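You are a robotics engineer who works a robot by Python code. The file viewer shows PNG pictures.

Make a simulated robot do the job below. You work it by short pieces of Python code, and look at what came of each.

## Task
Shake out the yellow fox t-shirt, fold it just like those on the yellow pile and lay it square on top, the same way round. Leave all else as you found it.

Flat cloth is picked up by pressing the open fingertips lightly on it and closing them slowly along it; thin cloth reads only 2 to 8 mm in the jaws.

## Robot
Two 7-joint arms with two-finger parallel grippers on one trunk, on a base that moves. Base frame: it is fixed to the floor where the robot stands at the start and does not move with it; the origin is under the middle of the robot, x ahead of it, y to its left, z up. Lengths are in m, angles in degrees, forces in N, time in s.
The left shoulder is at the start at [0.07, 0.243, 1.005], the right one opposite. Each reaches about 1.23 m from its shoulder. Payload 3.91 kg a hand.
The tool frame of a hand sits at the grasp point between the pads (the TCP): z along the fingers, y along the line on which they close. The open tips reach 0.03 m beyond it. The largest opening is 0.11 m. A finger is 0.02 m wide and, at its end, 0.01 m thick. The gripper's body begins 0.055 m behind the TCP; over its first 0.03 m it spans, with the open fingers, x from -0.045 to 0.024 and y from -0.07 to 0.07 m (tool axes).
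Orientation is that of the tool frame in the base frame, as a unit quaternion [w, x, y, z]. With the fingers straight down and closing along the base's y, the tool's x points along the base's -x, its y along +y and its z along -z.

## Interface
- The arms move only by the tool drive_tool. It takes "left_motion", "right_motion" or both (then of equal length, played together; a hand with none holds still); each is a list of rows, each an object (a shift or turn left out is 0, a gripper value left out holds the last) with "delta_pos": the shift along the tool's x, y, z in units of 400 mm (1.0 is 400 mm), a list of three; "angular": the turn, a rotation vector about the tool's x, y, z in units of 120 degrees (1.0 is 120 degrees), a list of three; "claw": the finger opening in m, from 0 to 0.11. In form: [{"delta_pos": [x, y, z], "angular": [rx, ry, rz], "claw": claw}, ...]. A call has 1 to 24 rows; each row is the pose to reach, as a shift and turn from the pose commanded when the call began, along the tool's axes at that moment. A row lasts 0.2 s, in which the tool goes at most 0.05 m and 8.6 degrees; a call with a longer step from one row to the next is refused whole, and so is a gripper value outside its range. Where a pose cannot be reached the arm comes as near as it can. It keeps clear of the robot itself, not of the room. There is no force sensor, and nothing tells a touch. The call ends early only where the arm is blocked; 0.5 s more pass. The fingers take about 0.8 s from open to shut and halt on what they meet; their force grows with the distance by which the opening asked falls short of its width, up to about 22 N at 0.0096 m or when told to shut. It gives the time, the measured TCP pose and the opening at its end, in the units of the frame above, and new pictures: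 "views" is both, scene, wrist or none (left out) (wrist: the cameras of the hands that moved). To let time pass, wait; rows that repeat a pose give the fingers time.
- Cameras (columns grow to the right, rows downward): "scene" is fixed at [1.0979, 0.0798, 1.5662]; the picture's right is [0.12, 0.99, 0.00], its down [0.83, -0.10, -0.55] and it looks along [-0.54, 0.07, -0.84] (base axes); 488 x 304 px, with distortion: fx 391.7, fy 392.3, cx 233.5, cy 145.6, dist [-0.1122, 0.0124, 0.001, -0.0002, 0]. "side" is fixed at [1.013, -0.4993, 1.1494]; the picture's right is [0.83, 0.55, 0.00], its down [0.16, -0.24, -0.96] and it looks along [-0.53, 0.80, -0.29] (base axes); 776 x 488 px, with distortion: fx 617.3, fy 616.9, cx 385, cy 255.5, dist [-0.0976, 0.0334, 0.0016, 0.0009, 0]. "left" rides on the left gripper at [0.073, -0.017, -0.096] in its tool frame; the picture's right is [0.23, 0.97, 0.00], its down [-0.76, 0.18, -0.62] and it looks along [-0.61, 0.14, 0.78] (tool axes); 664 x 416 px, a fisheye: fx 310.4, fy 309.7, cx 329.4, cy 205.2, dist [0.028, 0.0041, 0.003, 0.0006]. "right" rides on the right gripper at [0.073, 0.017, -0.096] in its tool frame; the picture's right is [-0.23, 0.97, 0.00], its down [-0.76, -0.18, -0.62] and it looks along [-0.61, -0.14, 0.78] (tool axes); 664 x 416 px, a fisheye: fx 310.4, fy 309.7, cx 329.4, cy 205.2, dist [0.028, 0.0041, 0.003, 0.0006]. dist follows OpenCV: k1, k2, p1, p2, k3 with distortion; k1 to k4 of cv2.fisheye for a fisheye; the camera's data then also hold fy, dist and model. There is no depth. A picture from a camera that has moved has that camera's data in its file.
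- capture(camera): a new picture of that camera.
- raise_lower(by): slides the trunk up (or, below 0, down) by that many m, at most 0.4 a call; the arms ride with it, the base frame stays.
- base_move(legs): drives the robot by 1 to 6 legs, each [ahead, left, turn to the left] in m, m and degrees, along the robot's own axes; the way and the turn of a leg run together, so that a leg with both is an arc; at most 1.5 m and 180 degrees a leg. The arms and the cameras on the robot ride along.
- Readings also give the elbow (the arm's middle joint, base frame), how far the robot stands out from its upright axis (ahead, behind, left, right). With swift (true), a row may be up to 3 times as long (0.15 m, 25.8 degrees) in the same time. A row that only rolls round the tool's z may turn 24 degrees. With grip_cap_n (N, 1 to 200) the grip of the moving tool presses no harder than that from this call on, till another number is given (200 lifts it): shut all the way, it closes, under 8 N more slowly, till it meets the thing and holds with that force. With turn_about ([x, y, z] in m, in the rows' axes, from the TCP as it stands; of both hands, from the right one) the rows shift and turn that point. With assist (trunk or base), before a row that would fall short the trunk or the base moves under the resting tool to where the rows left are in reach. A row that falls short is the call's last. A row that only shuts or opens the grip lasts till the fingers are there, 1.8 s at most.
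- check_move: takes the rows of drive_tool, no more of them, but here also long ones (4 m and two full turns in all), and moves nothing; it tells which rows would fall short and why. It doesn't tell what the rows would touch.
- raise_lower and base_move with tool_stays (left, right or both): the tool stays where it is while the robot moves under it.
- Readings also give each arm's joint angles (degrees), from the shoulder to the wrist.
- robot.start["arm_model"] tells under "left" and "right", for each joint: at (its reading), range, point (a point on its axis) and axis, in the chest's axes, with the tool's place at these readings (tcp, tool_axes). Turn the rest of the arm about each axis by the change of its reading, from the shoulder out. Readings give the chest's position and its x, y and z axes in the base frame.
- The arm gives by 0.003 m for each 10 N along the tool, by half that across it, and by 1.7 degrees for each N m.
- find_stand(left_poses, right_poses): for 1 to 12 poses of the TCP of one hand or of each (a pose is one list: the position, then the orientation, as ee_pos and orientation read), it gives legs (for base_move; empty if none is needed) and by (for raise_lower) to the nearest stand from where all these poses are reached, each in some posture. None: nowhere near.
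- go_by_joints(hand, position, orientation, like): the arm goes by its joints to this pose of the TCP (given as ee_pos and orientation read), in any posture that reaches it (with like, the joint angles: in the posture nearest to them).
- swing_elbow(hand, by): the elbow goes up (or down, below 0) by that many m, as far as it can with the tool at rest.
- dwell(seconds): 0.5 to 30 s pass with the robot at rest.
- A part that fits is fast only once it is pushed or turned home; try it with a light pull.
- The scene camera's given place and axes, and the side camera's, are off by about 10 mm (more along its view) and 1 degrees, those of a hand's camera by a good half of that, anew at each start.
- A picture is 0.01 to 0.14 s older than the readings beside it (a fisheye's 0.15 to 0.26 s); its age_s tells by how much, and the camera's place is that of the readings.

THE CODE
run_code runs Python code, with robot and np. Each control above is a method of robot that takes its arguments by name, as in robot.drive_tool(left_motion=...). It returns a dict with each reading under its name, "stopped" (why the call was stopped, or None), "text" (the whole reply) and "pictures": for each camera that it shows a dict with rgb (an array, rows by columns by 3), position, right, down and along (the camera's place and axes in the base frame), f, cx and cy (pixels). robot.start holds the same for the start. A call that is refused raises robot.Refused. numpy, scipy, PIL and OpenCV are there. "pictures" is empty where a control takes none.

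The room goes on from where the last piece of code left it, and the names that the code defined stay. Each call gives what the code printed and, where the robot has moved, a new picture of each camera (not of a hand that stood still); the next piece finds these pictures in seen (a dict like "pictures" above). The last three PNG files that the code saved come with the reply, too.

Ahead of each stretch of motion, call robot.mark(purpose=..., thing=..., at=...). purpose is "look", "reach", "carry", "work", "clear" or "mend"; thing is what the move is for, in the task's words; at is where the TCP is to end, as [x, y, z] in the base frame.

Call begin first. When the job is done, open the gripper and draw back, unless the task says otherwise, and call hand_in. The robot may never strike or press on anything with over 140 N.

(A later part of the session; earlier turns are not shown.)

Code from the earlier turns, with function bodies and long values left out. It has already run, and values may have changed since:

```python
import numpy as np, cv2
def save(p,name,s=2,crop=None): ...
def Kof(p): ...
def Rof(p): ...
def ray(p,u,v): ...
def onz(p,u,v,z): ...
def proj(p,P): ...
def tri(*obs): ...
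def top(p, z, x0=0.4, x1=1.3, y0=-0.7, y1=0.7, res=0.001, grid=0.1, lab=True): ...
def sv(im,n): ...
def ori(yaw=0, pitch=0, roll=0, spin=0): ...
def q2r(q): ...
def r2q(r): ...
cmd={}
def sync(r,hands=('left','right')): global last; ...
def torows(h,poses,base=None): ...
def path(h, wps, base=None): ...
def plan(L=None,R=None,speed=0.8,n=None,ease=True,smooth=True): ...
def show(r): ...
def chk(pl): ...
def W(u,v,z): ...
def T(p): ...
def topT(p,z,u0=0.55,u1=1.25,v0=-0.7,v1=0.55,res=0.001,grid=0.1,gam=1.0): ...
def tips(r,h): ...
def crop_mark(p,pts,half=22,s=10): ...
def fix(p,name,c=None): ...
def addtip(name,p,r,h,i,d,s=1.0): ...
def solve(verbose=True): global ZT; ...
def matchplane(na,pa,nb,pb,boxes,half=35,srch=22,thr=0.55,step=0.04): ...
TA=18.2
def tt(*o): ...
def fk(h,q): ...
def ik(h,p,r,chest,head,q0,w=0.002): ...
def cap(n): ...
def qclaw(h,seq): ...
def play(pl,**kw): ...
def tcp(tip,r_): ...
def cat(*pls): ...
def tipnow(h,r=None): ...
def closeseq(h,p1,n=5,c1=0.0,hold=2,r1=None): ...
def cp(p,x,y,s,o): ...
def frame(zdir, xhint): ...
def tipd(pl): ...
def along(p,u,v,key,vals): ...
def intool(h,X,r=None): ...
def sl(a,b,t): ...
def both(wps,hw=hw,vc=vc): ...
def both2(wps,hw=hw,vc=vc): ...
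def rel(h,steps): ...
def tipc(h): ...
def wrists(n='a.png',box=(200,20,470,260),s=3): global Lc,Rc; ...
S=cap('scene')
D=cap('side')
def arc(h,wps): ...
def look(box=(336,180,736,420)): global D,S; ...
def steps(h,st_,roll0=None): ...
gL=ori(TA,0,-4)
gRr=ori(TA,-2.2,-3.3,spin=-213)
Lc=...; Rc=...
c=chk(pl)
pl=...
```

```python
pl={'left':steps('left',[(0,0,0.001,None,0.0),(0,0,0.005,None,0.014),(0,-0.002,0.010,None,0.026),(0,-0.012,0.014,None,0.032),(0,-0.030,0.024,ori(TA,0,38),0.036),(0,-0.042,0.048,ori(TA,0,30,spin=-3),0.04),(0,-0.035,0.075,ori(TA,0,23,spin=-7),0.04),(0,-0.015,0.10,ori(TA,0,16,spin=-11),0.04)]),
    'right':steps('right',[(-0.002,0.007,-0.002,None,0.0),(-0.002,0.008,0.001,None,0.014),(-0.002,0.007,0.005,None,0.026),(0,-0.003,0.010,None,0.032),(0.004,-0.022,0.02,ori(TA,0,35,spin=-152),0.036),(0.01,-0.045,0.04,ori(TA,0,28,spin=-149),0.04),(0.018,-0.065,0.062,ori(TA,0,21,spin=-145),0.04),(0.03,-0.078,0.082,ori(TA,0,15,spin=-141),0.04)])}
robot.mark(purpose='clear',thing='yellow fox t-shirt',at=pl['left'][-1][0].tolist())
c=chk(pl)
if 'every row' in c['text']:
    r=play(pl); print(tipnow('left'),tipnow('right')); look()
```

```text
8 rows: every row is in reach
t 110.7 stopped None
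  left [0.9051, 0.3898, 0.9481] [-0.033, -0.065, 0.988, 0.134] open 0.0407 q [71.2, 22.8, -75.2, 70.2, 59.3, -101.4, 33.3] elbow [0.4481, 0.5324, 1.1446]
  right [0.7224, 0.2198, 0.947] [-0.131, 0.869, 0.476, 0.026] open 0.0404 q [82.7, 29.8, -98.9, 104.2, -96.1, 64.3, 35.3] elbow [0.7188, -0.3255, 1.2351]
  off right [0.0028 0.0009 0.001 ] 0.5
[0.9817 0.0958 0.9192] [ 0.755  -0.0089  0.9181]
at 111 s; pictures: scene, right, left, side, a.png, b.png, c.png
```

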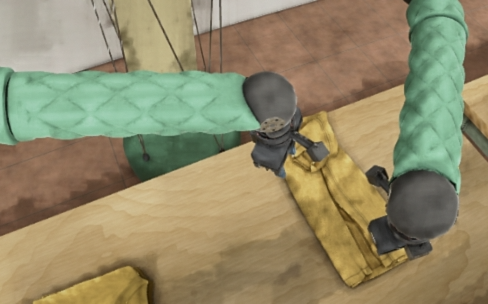

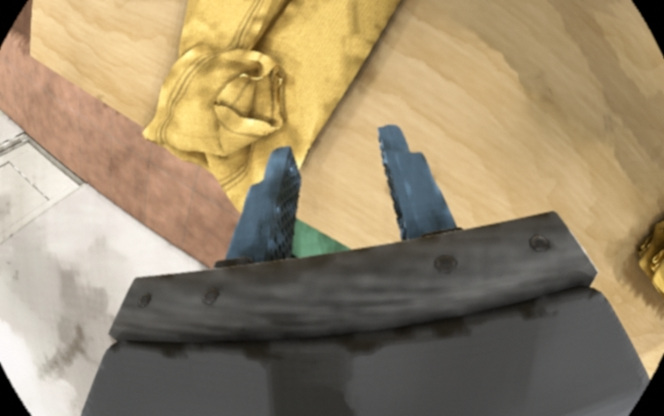

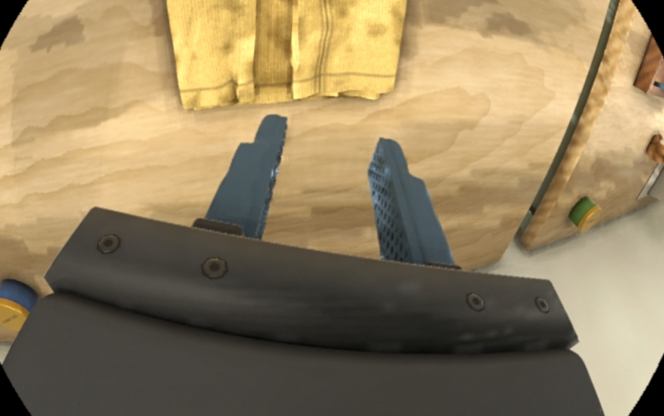

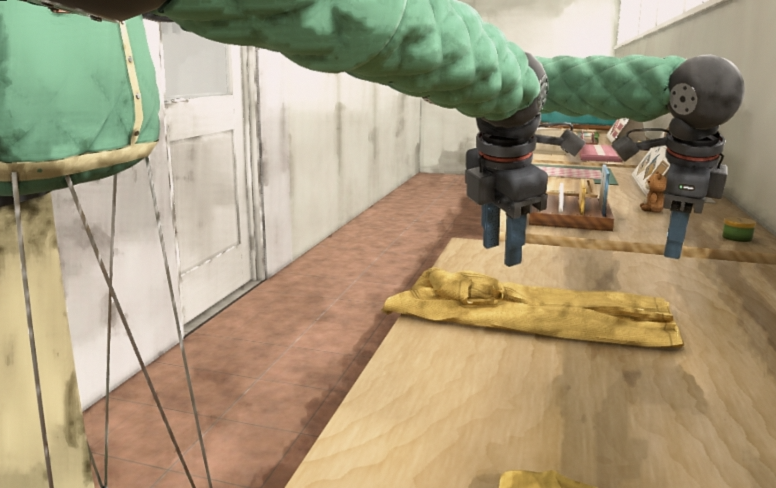

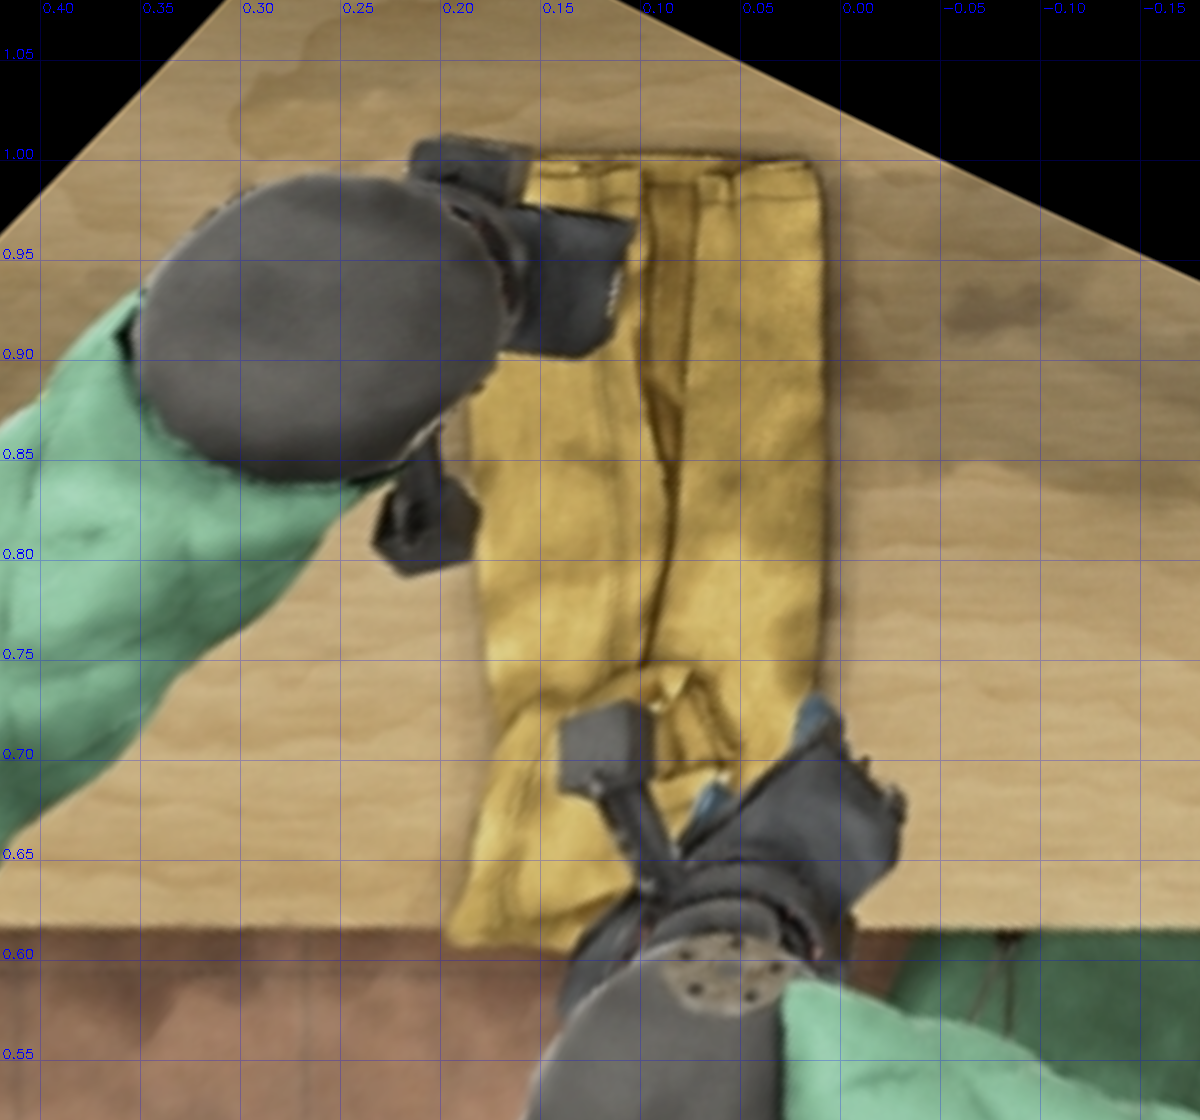

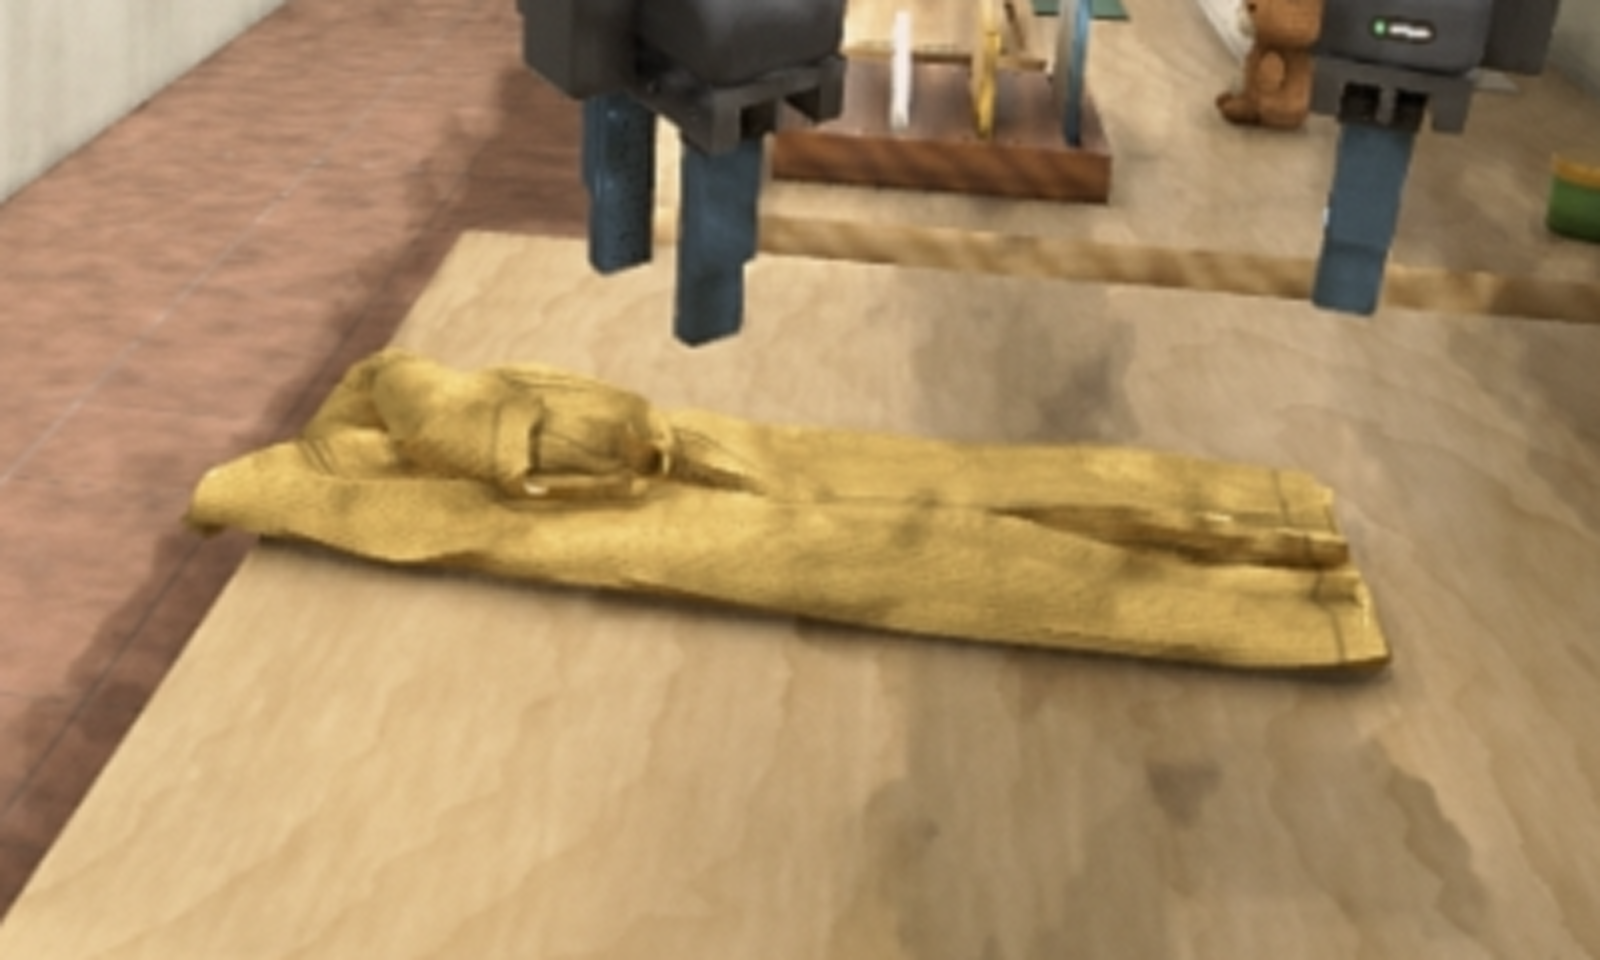

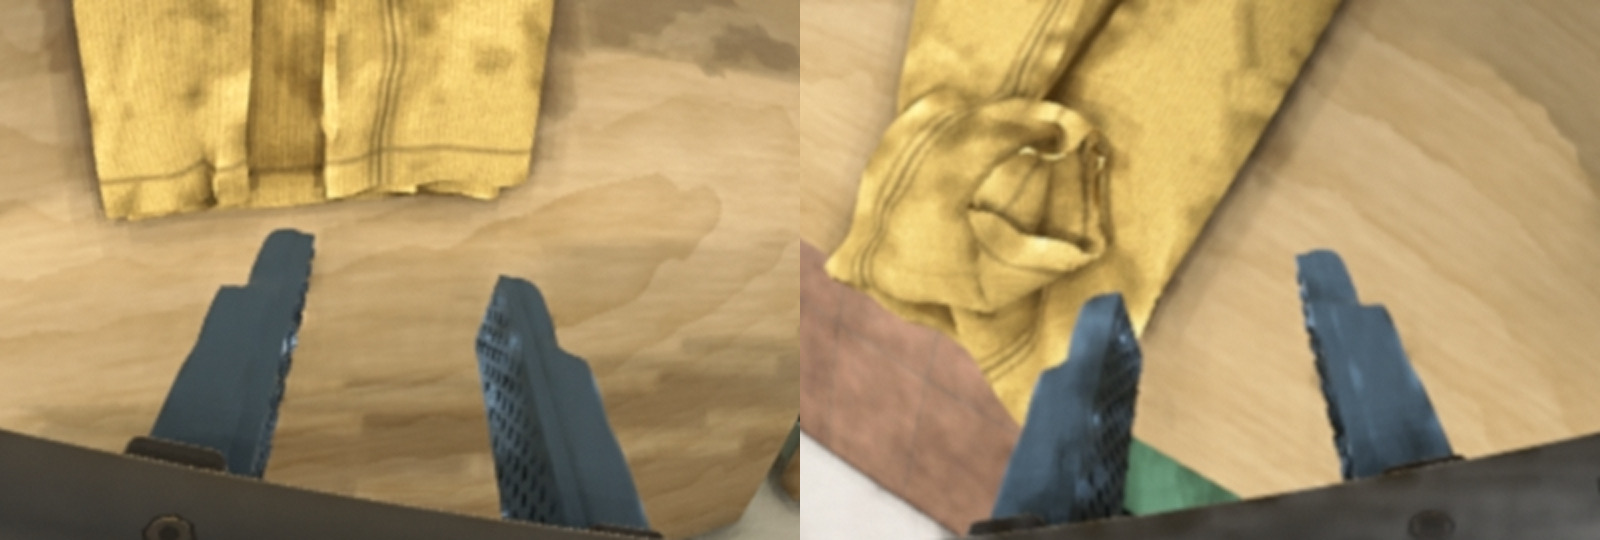

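```python
save(Rc,'a.png',7,(130,20,320,215));save(D,'b.png',9,(375,250,535,335))
sv(np.hstack([topT(Lc,0.806,0.88,1.04,-0.03,0.22,0.0003,0.02),topT(Rc,0.82,0.58,0.74,-0.03,0.22,0.0003,0.02)]),'c.png')
print('cuff corner',tt((Rc,215.5,103),(D,336+540/4,180+412/4)))
print('L shoulder',tt((Rc,143,134),(S,326,111.5)),tt((Rc,143,134),(D,336+385/4,180+352/4)))
```

```text
cuff corner (array([0.704, 0.099, 0.835]), [0.0002, 0.0002])
L shoulder (array([0.61 , 0.2  , 0.803]), [0.0017, 0.0017]) (array([0.629, 0.178, 0.827]), [0.0005, 0.0005])
at 111 s; pictures: a.png, b.png, c.png
```

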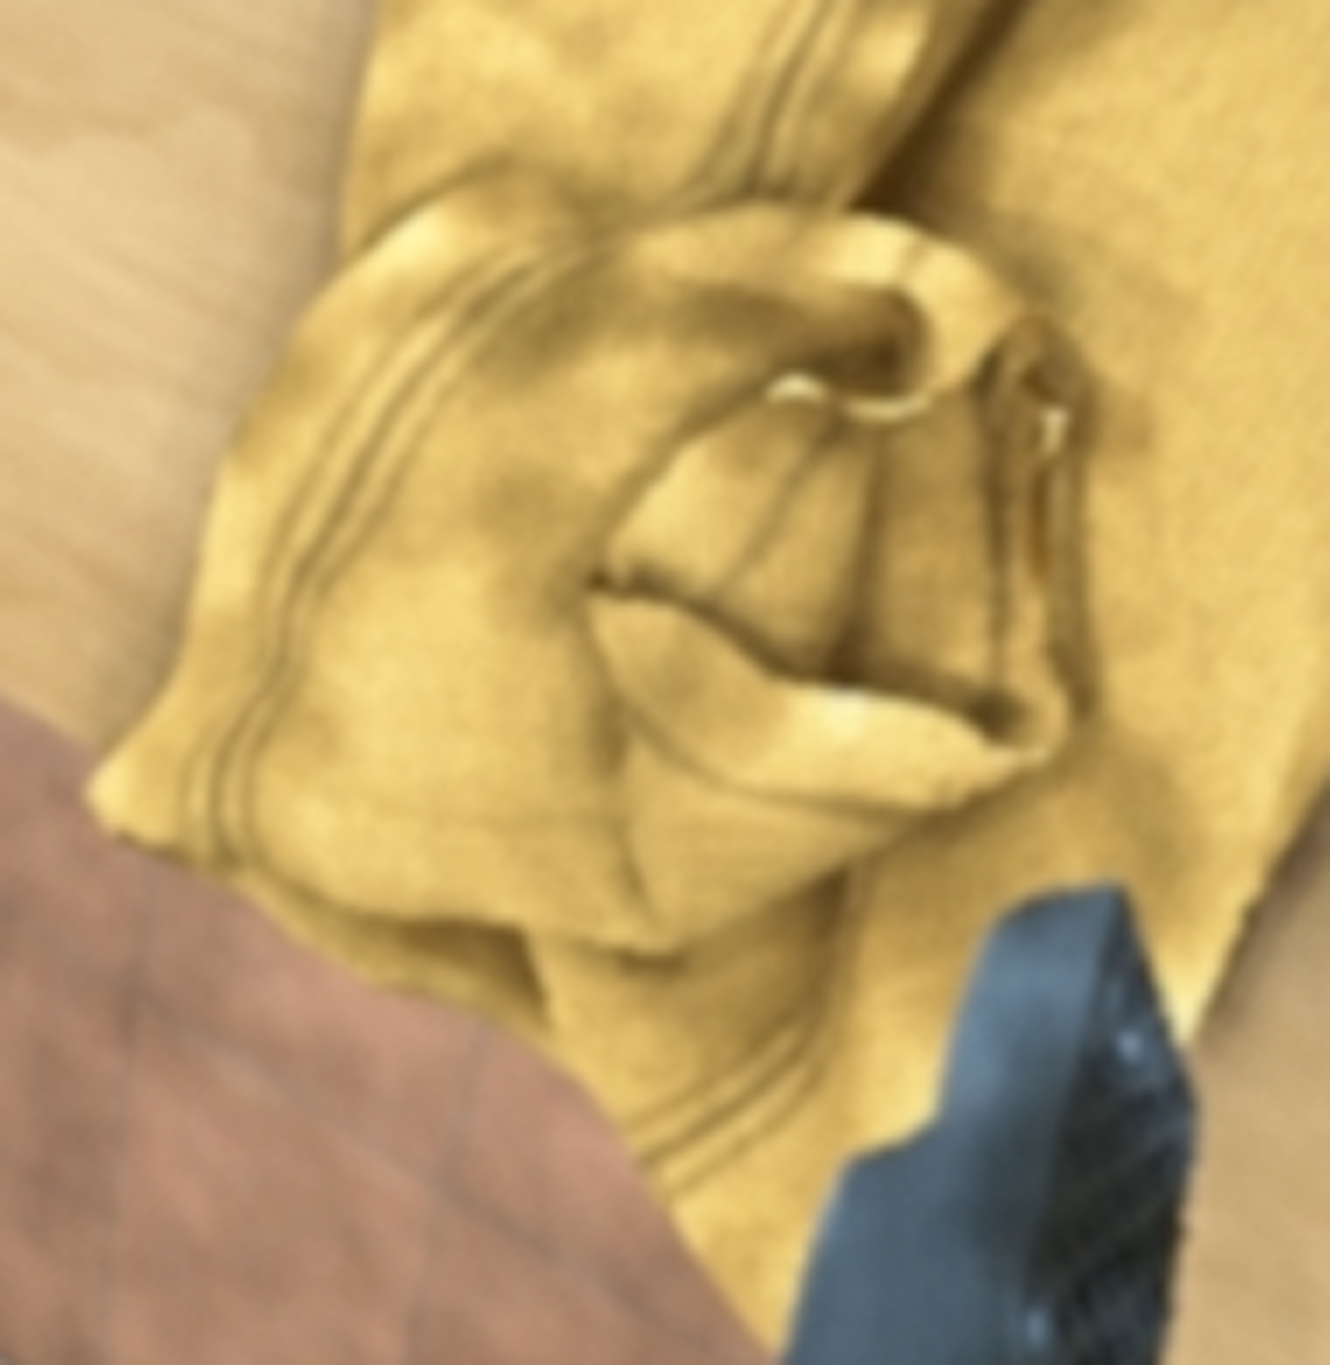

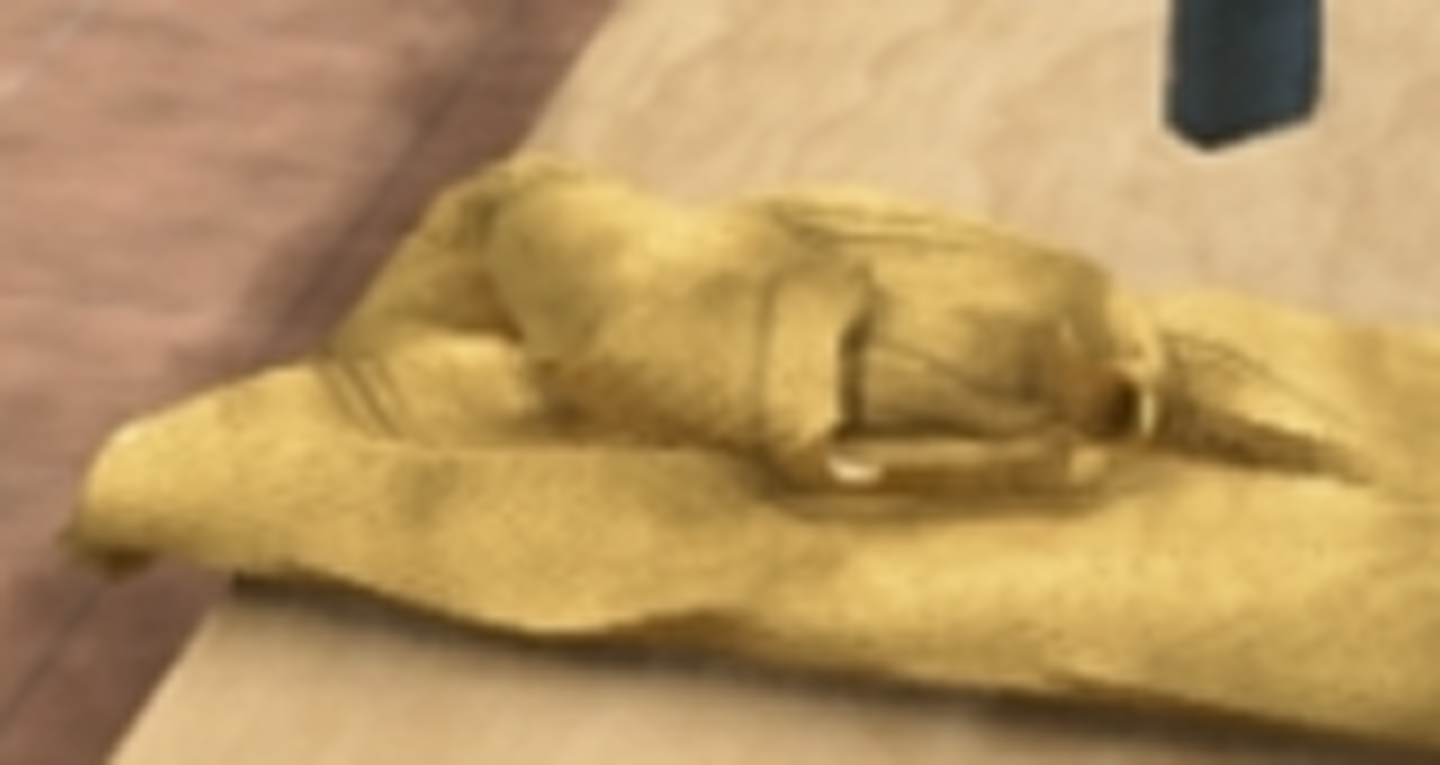

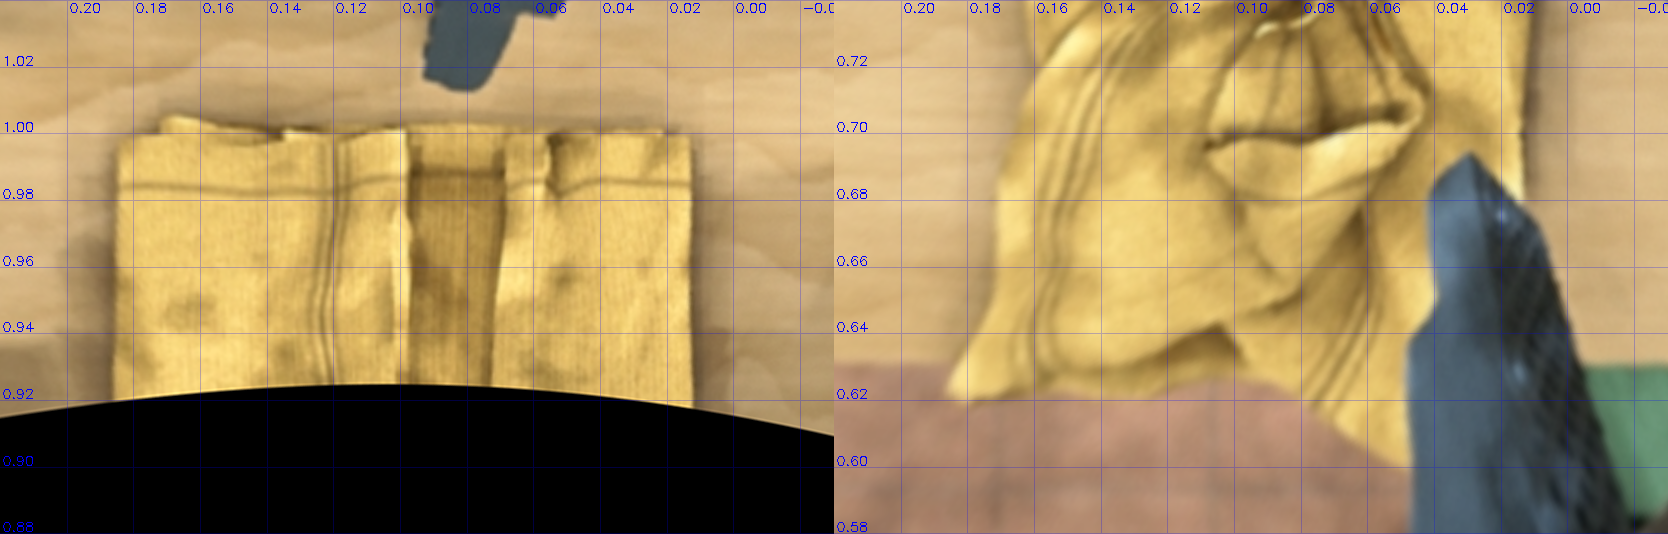

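```python
gRr=ori(TA,0,4,spin=-145); gL=ori(TA,-3,-8,spin=-90)
pl=plan(L=[(tcp(W(0.992,0.165,0.86),gL),gL,0.044)],R=[(tcp(W(0.712,0.08,0.875),gRr),gRr,0.028),(tcp(W(0.706,0.098,0.824),gRr),gRr,0.028)],speed=1.0)
robot.mark(purpose='mend',thing='turned-back cuff of the yellow fox t-shirt',at=pl['right'][-1][0].tolist())
c=chk(pl)
if 'every row' in c['text']:
    r=play(pl); print(tipnow('left'),tipnow('right')); Rc=cap('right'); save(Rc,'a.png',4,(170,0,490,260))
```

```text
11 rows: every row is in reach
t 114.2 stopped None
  left [0.8919, 0.4718, 0.8899] [0.04, 0.584, 0.809, -0.061] open 0.0407 q [67.6, 30.8, -73.0, 65.9, 78.3, -84.4, -57.3] elbow [0.3936, 0.5861, 1.1313]
  right [0.6433, 0.3115, 0.8538] [-0.038, 0.892, 0.45, 0.002] open 0.0285 q [79.6, 14.2, -105.1, 96.7, -102.7, 69.6, 50.2] elbow [0.7166, -0.18, 1.1924]
[0.9931 0.1655 0.8602] [0.7082 0.0973 0.8239]
at 114 s; pictures: scene, right, left, side, a.png
```

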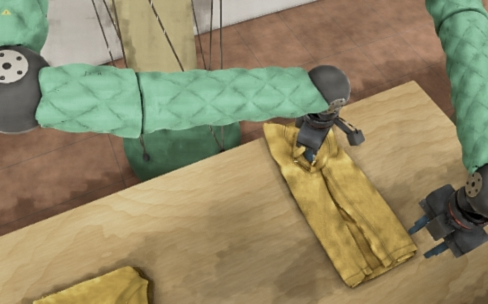

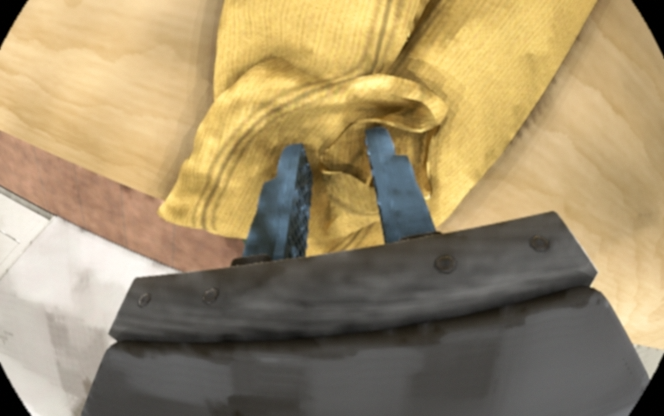

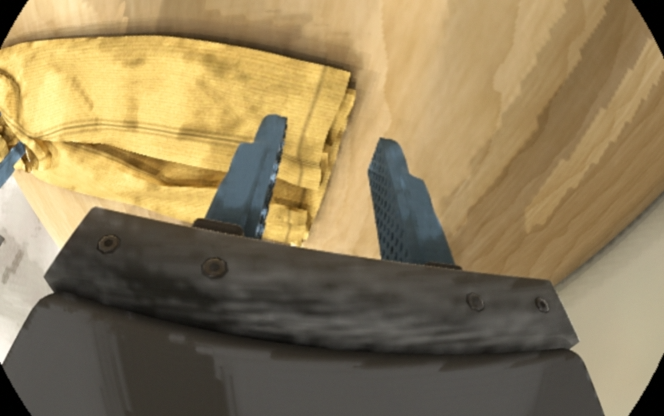

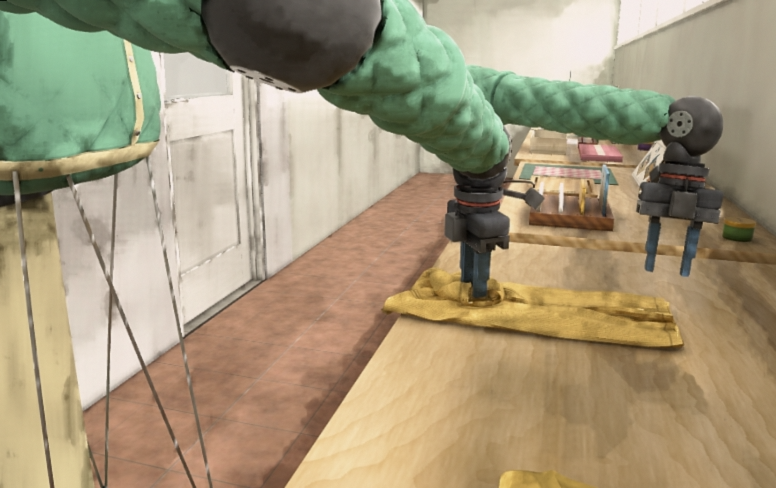

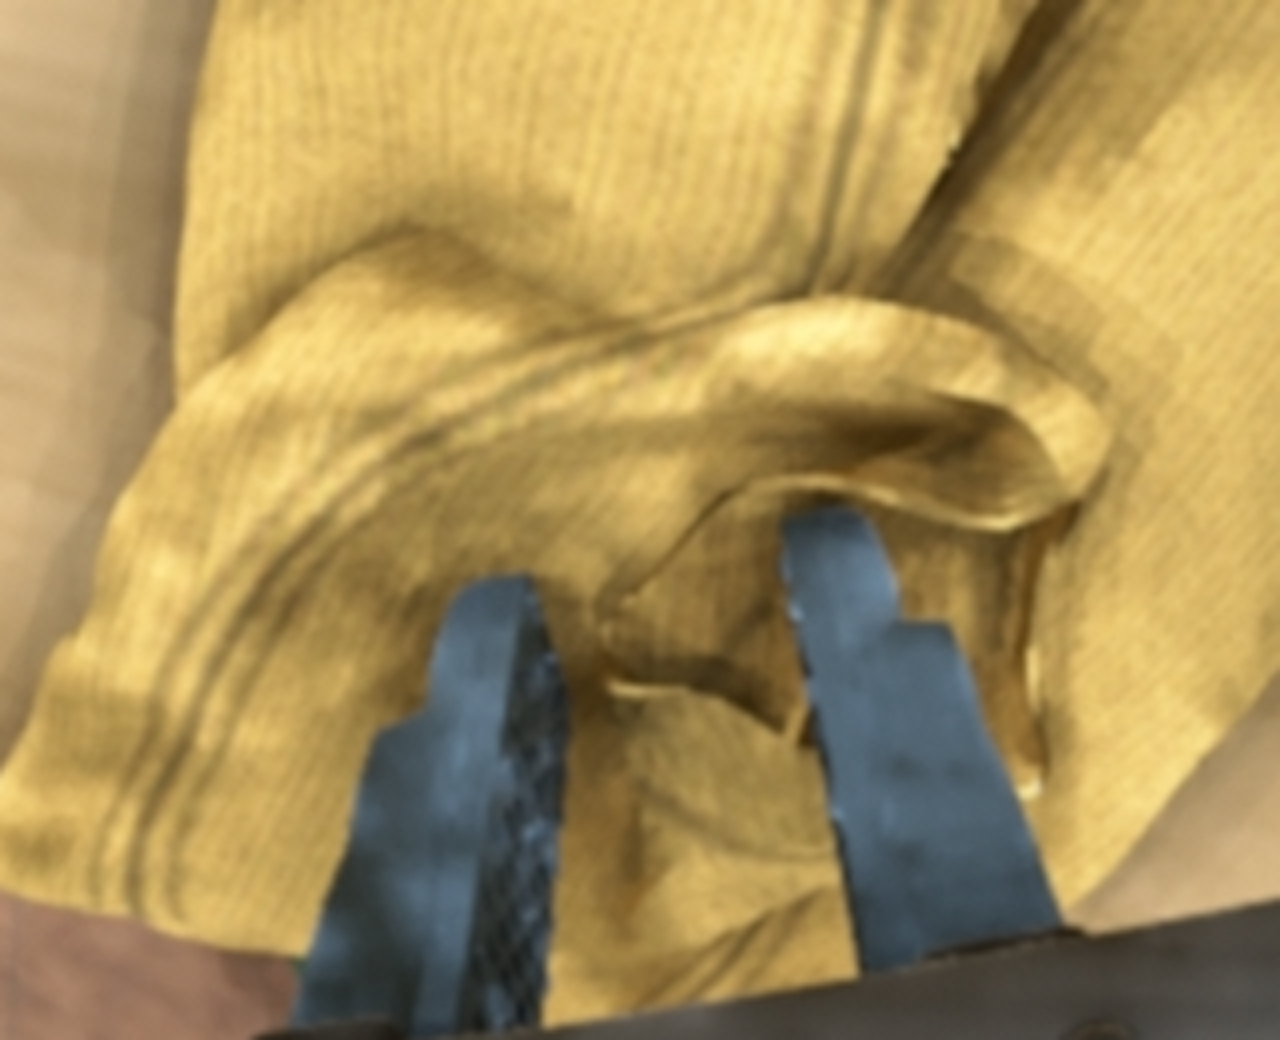

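```python
s1=closeseq('right',cmd['right']['p']+W(0.003,-0.004,-0.004),4,hold=1)
r=play({'right':s1}); Rc=cap('right'); save(Rc,'a.png',4,(170,0,490,260))
if r['right_opening']>0.0012:
    pl={'right':arc('right',[(0.71,0.091,0.828,7,-147),(0.712,0.081,0.836,13,-150),(0.714,0.069,0.838,19,-153),(0.716,0.059,0.834,25,-156),(0.717,0.054,0.83,29,-158)])}
    r=play(pl); print(tipnow('right')); Rc=cap('right'); save(Rc,'b.png',4,(170,0,490,260))
```

```text
t 115.3 stopped None
  left [0.892, 0.4718, 0.89] [0.04, 0.584, 0.809, -0.061] open 0.0407 q [67.7, 30.8, -73.0, 65.9, 78.3, -84.4, -57.3] elbow [0.3936, 0.5861, 1.1313]
  right [0.6463, 0.3087, 0.8506] [-0.033, 0.893, 0.45, 0.005] open 0.0026 q [79.5, 14.4, -105.4, 96.6, -103.0, 69.6, 50.0] elbow [0.7151, -0.1817, 1.1972]
t 116.8 stopped None
  left [0.8917, 0.4715, 0.8899] [0.04, 0.584, 0.809, -0.061] open 0.0407 q [67.6, 30.9, -73.0, 65.9, 78.3, -84.4, -57.4] elbow [0.3889, 0.587, 1.1327]
  right [0.6698, 0.2609, 0.8575] [-0.249, 0.91, 0.332, 0.009] open 0.0027 q [71.9, 28.5, -97.7, 103.2, -102.7, 49.9, 52.4] elbow [0.7022, -0.32, 1.1481]
[0.7178 0.0531 0.8312]
at 117 s; pictures: scene, right, side, a.png, b.png
```

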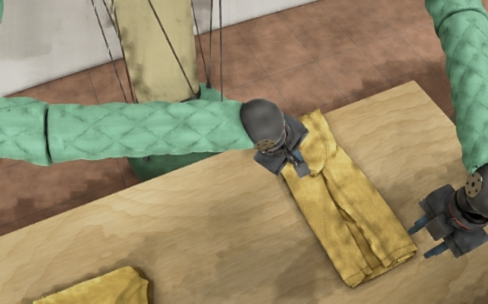

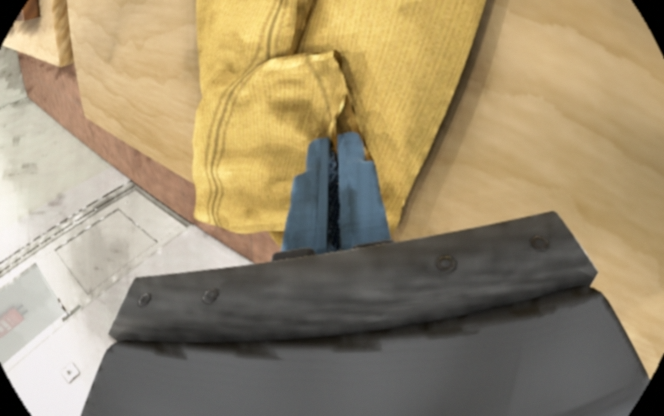

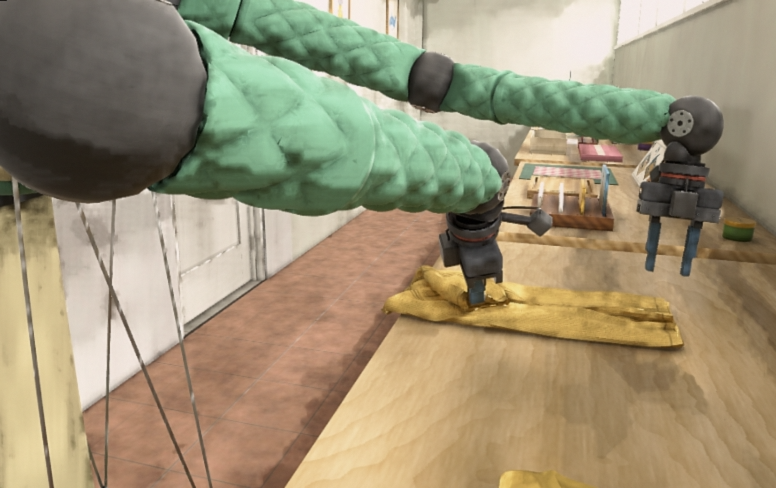

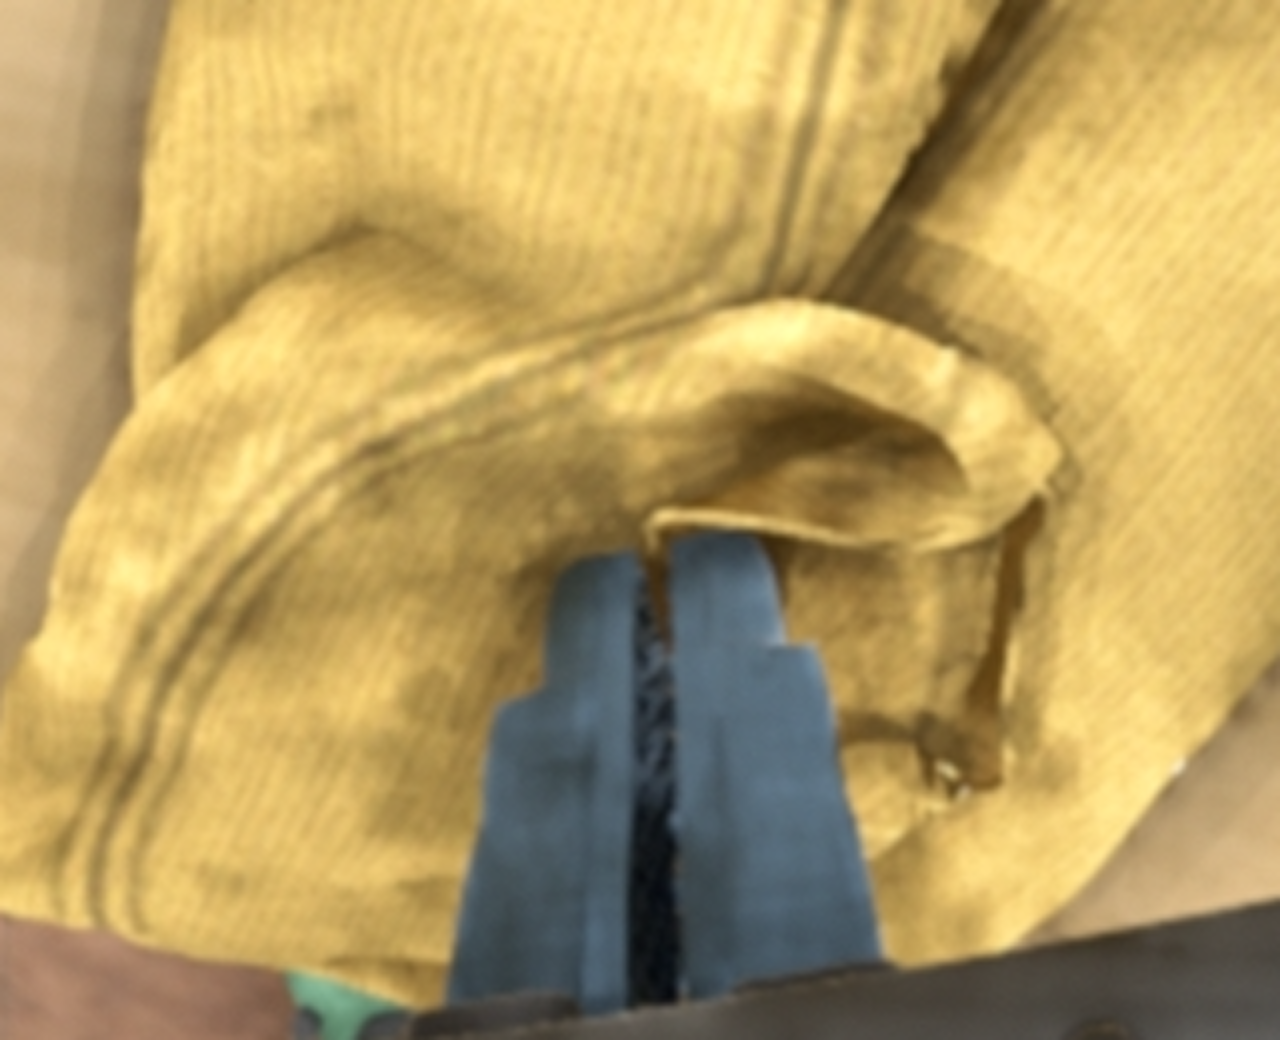

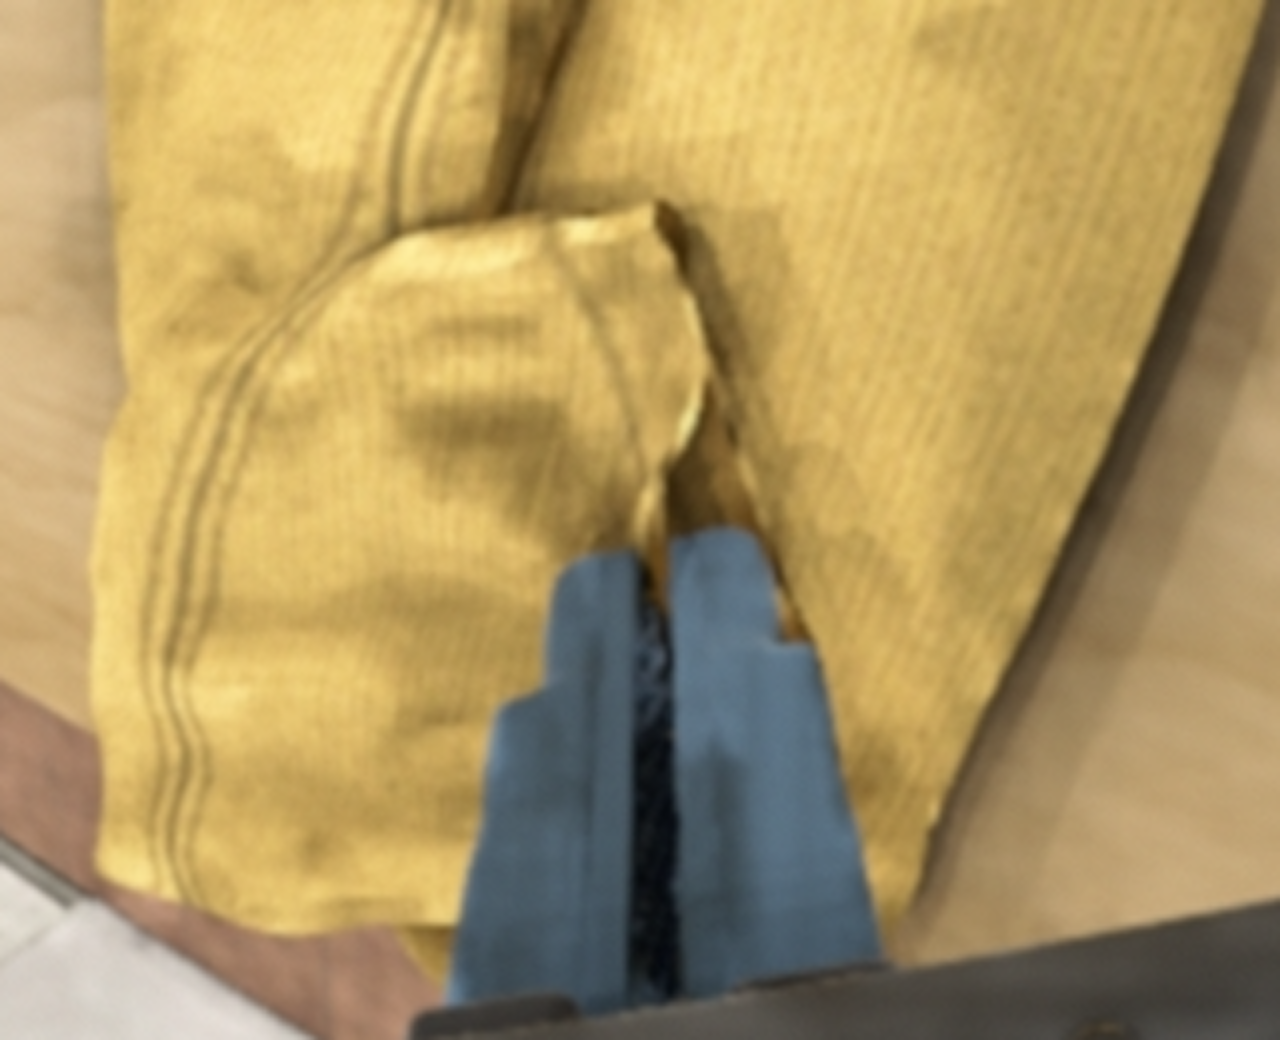

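```python
gRr=ori(TA,-3,15,spin=-90)
s1=steps('right',[(0,0,0.002,None,0.012),(0,-0.003,0.005,None,0.022),(0.003,-0.014,0.012,None,0.028)])
save_cmd=dict(cmd['right']); cmd['right']={'p':s1[-1][0],'r':s1[-1][1],'c':s1[-1][2]}
m_=ori(TA,0,24,spin=-145)
pl2=plan(R=[(tcp(W(0.76,0.01,0.875),m_),m_,0.036),(tcp(W(0.992,0.033,0.86),gRr),gRr,0.044)],speed=0.95)
cmd['right']=save_cmd
pl={'right':s1+pl2['right']}
robot.mark(purpose='reach',thing='hem of the yellow fox t-shirt',at=tcp(W(0.992,0.033,0.803),gRr).tolist())
c=chk(pl)
if 'every row' in c['text']:
    r=play(pl); print(tipnow('left'),tipnow('right')); look()
```

```text
13 rows: every row is in reach
t 119.9 stopped None
  left [0.8917, 0.4713, 0.8908] [0.041, 0.583, 0.809, -0.061] open 0.0407 q [67.6, 31.0, -73.0, 66.4, 78.3, -84.5, -57.1] elbow [0.3889, 0.587, 1.1327]
  right [0.9375, 0.3346, 0.8898] [-0.124, 0.583, 0.801, 0.053] open 0.0433 q [77.8, 10.0, -93.5, 55.3, -83.5, 69.8, -47.5] elbow [0.7056, -0.1385, 1.19]
[0.9928 0.1651 0.8611] [0.9934 0.0329 0.8609]
at 120 s; pictures: scene, right, side, a.png, b.png, c.png
```

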